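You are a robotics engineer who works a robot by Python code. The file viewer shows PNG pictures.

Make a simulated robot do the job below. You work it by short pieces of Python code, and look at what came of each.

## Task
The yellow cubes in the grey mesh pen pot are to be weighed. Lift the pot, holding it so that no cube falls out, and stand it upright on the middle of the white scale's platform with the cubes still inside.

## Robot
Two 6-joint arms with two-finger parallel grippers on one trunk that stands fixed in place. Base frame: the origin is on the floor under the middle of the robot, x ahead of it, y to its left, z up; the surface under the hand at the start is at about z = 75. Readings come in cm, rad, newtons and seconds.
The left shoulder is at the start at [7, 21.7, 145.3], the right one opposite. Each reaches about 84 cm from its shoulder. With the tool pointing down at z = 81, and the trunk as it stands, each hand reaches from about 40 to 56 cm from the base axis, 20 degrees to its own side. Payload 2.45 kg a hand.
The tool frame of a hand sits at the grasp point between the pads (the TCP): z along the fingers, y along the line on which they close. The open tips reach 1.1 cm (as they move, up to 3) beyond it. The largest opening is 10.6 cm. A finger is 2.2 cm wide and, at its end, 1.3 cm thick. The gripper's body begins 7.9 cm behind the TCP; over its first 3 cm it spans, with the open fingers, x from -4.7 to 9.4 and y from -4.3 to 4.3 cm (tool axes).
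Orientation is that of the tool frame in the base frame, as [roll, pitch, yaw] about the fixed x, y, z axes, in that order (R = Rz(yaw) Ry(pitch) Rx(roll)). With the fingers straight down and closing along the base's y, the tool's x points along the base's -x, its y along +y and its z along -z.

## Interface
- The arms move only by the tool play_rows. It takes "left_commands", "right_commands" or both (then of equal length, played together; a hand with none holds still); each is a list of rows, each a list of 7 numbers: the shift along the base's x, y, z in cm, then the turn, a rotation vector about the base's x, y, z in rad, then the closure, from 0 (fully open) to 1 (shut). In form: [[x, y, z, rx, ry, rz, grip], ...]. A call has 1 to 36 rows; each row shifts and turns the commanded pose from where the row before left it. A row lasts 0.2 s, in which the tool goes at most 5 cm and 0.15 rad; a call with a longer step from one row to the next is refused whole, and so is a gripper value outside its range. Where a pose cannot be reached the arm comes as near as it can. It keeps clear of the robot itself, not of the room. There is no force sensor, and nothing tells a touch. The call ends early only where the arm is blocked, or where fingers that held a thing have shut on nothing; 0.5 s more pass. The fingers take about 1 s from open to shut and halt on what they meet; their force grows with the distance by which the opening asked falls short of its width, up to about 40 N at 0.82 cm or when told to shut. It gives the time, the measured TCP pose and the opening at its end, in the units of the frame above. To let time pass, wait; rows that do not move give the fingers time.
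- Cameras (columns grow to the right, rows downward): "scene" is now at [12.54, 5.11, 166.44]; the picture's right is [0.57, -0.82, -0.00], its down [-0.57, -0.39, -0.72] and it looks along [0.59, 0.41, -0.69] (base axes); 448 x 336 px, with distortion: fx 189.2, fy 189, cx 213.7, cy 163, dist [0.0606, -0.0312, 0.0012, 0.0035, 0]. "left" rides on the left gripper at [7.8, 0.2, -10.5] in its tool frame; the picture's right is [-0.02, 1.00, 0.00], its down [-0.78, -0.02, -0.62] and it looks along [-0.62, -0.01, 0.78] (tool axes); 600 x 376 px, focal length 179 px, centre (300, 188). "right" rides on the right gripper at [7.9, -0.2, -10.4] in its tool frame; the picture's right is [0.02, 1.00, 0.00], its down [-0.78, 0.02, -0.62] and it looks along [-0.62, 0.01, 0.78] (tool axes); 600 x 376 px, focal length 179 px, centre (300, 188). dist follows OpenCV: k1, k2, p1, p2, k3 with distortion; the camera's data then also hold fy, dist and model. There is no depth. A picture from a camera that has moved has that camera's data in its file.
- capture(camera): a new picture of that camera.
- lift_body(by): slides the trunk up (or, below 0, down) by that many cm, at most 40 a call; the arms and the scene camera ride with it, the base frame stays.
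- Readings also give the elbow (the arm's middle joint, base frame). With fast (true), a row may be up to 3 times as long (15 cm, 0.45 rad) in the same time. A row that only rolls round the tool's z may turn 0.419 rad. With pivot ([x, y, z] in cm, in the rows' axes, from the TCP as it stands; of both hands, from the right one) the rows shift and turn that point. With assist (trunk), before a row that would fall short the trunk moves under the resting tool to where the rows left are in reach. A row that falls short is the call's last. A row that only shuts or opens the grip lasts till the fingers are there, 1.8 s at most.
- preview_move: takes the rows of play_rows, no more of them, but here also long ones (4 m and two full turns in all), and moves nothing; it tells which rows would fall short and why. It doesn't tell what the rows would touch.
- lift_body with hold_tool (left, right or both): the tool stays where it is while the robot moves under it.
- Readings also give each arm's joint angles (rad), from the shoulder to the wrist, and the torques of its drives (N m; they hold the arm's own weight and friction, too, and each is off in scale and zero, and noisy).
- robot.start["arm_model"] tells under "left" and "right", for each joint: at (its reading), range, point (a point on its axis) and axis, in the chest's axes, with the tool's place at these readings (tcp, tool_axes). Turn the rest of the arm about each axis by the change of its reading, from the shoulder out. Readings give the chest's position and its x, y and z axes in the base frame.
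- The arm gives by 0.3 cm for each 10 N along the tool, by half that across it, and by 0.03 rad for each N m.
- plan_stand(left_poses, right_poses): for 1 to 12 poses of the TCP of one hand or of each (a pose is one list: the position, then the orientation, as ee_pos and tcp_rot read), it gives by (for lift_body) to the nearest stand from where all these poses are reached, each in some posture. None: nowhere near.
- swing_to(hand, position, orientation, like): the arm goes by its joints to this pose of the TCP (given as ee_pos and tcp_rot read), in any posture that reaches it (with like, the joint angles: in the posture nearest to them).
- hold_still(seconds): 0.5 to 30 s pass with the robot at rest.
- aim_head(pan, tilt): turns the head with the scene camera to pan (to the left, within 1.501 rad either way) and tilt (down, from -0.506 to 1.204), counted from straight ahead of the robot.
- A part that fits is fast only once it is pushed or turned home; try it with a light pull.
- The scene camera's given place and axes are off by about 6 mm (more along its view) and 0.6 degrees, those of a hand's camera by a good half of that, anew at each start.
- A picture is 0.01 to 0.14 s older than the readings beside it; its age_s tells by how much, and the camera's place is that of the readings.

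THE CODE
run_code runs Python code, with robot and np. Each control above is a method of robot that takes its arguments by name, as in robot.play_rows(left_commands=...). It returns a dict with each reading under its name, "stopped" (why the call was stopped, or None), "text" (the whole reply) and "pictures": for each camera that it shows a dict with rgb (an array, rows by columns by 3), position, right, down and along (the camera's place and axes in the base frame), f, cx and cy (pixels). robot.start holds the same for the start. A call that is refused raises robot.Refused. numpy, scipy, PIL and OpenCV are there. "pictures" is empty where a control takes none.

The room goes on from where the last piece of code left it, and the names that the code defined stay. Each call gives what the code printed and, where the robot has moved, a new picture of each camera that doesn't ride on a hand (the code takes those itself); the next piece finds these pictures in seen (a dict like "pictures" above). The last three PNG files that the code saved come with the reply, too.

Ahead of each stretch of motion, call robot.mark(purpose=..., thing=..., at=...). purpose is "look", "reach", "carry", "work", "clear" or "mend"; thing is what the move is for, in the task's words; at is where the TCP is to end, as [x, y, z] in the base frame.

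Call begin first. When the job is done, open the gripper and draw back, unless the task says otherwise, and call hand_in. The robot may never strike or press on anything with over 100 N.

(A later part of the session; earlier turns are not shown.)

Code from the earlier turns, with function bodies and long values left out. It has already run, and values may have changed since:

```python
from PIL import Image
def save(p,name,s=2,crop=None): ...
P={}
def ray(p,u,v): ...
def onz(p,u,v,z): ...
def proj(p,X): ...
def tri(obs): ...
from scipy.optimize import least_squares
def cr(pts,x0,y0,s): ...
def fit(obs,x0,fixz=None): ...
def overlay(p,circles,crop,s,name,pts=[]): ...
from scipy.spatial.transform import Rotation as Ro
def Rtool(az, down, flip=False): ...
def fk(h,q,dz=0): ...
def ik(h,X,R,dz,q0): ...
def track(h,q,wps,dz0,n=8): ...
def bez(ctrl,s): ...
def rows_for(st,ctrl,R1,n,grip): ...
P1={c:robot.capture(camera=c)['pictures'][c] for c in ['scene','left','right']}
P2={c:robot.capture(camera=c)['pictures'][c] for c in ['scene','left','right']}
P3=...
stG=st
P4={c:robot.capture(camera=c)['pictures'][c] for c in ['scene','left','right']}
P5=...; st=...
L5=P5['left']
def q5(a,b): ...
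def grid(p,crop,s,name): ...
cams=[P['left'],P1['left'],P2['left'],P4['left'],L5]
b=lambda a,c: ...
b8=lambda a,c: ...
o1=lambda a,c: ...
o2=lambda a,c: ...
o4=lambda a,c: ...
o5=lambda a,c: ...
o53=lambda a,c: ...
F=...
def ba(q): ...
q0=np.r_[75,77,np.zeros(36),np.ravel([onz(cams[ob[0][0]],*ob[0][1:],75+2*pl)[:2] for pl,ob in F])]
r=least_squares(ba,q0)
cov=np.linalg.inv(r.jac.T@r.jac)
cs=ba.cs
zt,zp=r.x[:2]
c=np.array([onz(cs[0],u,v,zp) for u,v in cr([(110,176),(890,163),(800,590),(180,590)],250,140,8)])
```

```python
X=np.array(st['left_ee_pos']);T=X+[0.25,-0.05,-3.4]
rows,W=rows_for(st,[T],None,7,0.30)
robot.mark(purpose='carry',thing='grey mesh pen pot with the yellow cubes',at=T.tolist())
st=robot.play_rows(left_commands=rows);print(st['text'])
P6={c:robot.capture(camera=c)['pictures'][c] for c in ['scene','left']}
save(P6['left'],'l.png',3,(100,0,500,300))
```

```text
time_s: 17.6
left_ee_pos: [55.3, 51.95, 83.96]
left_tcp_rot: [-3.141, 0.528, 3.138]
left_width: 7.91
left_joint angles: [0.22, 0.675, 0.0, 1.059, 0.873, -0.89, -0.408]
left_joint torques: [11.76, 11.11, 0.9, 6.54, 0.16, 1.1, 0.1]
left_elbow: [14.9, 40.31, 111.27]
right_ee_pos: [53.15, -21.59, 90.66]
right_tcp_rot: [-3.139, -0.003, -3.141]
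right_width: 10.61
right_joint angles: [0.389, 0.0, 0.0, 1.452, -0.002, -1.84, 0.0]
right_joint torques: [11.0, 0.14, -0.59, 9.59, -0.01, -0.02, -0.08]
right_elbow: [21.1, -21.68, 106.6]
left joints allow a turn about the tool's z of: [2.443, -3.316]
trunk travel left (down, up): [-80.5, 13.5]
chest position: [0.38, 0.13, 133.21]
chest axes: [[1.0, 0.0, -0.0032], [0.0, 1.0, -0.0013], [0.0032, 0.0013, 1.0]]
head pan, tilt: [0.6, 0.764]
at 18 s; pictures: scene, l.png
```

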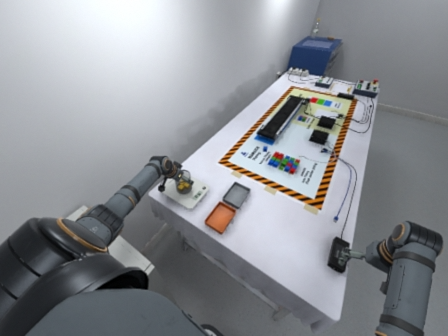

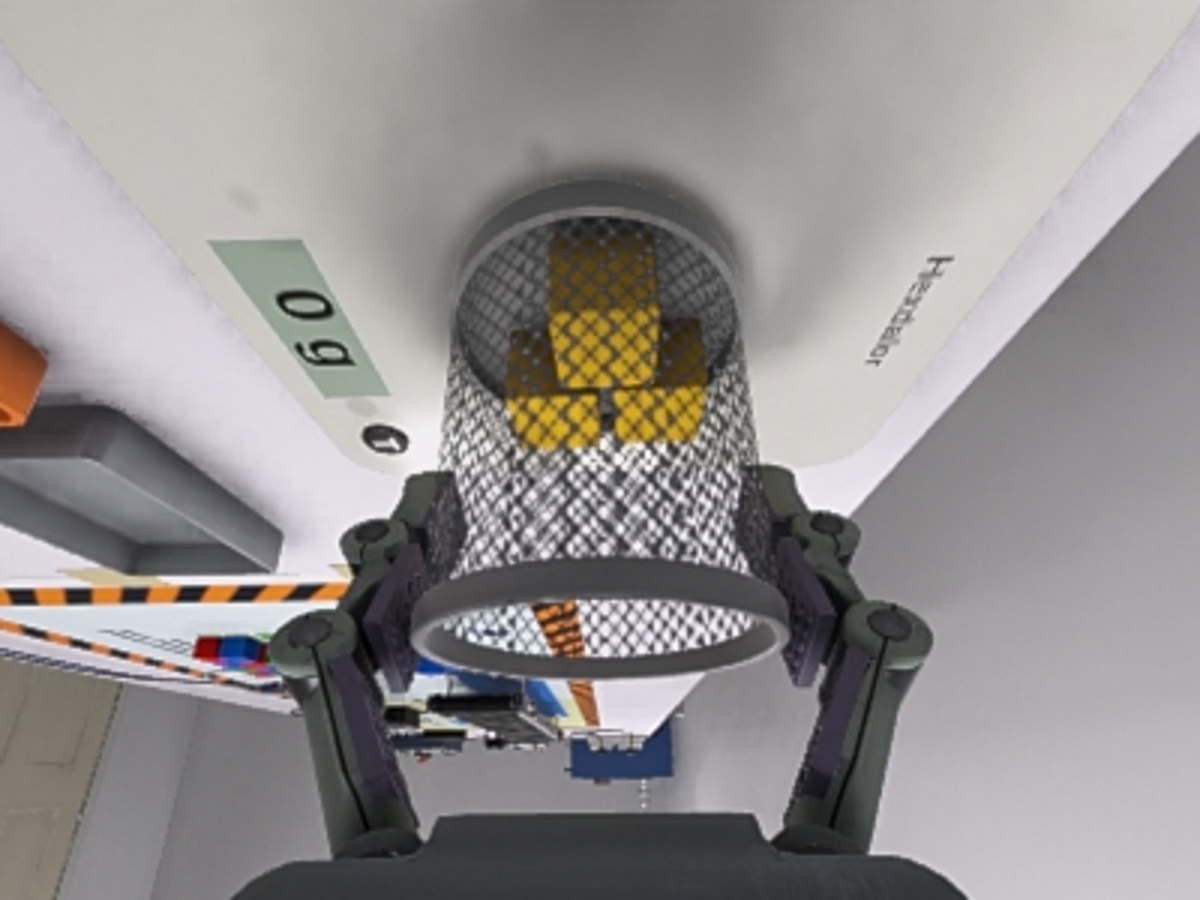

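```python
robot.mark(purpose='carry',thing='grey mesh pen pot with the yellow cubes',at=[55.3,51.95,83.6])
st=robot.play_rows(left_commands=[[0,0,-0.18,0,0,0,0.30],[0,0,-0.14,0,0,0,0.30]]);print(st['text'][:330])
P6={c:robot.capture(camera=c)['pictures'][c] for c in ['scene','left']}
save(P6['left'],'l.png',3,(100,0,500,300))
```

```text
time_s: 18.3
left_ee_pos: [55.32, 51.96, 83.81]
left_tcp_rot: [3.14, 0.528, 3.138]
left_width: 7.91
left_joint angles: [0.225, 0.672, 0.0, 1.045, 0.871, -0.885, -0.417]
left_joint torques: [11.31, 9.69, 0.77, 5.35, 0.08, 0.75, 0.05]
left_elbow: [15.24, 40.16, 111.19]
right_ee_pos: [53.14, -21.61, 90.68]
right_tcp_rot: [-3.139, -
at 18 s; pictures: scene, l.png
```

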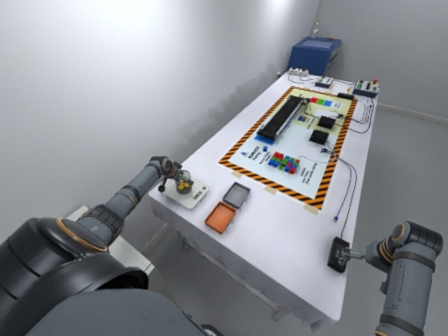

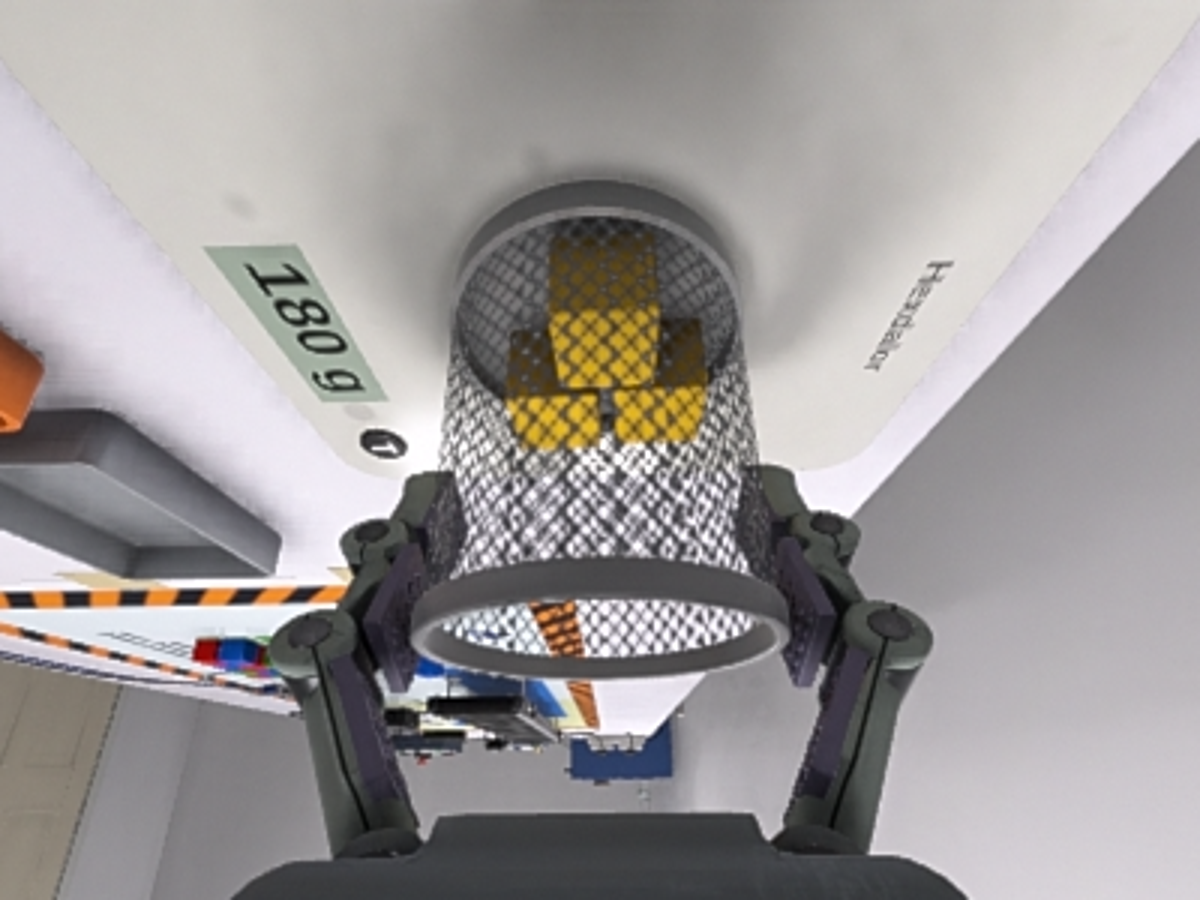

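```python
X=np.array(st['left_ee_pos']);T=X+[-5.5,0,11.5]
rows,W=rows_for(st,[T],None,8,0.0)
rows=[[0,0,0,0,0,0,0.0]]+rows
pv=robot.preview_move(left_commands=rows)['text'];print(pv)
if 'every row' in pv:
    robot.mark(purpose='clear',thing='grey mesh pen pot',at=T.tolist())
    st=robot.play_rows(left_commands=rows);print(st['text'][:330])
    P7={c:robot.capture(camera=c)['pictures'][c] for c in ['scene','left']}
    overlay(P7['left'],[(55.4,51.9,4.05,76.65)],(100,0,500,300),3,'l.png')
    save(P7['scene'],'s.png',8,(130,140,280,250))
```

```text
every row is in reach
time_s: 21.3
left_ee_pos: [49.76, 51.83, 95.0]
left_tcp_rot: [3.14, 0.524, 3.138]
left_width: 10.57
left_joint angles: [-0.243, 1.22, 0.0, 1.592, 1.199, -0.81, 0.024]
left_joint torques: [8.88, 12.23, 0.63, 2.84, -0.07, 1.0, 0.09]
left_elbow: [7.31, 49.44, 122.59]
right_ee_pos: [53.13, -21.6, 90.68]
right_tcp_rot: [-3.139, -0.00
at 21 s; pictures: scene, l.png, s.png
```

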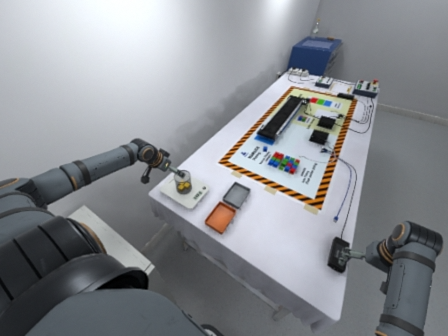

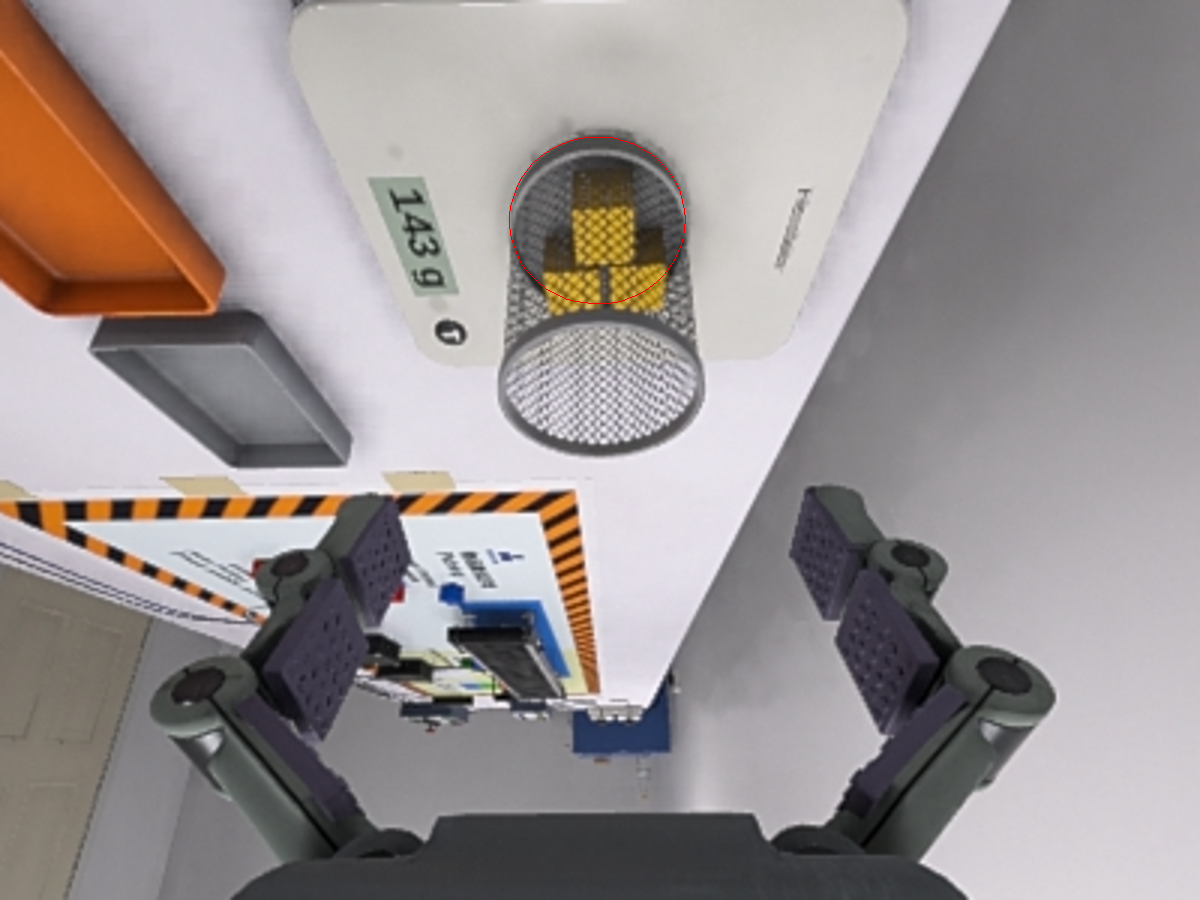

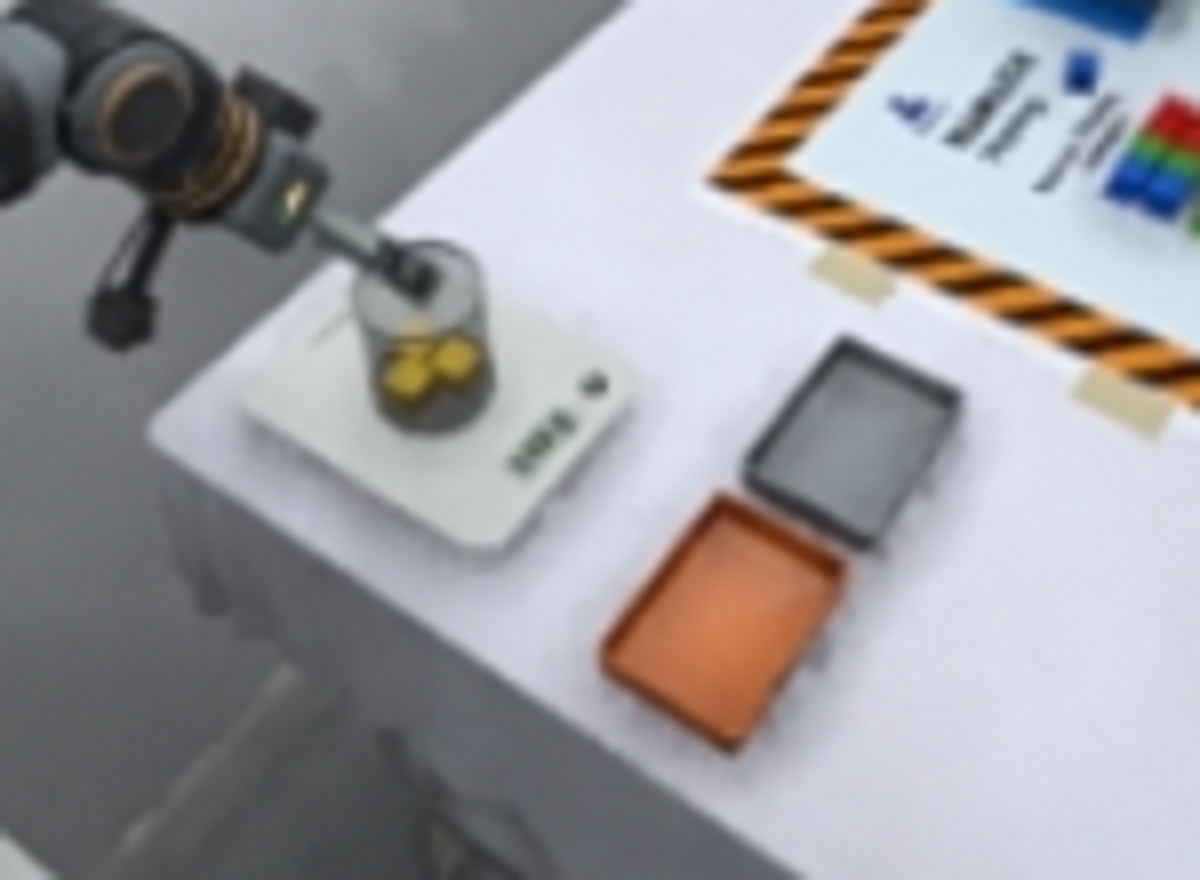

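```python
L=P7['left'];g=lambda a,b:onz(L,100+a/3,b/3,76.65)
xs=[g(450,3)[0],(g(470,366)[0]+g(740,359)[0])/2];ys=[g(350,180)[1],g(858,180)[1]]
print(xs,ys,np.mean(xs),np.mean(ys))
print(fit([(L,cr([(600,134),(550,148),(518,185),(511,220),(650,148),(680,185),(687,218)],100,0,3))],[55,52,4],76.65))
```

```text
[np.float64(47.257106591854615), np.float64(63.857877897864164)] [np.float64(41.509105442778846), np.float64(63.08657999635782)] 55.55749224485939 52.29784271956834
(array([55.27, 51.98,  4.04]), array([-0.02,  0.  ,  0.  , -0.  ,  0.02, -0.01,  0.  ]))
at 21 s; pictures: none, as the robot has not moved
```

Request:
hand_in()

```text
Handed in.
```

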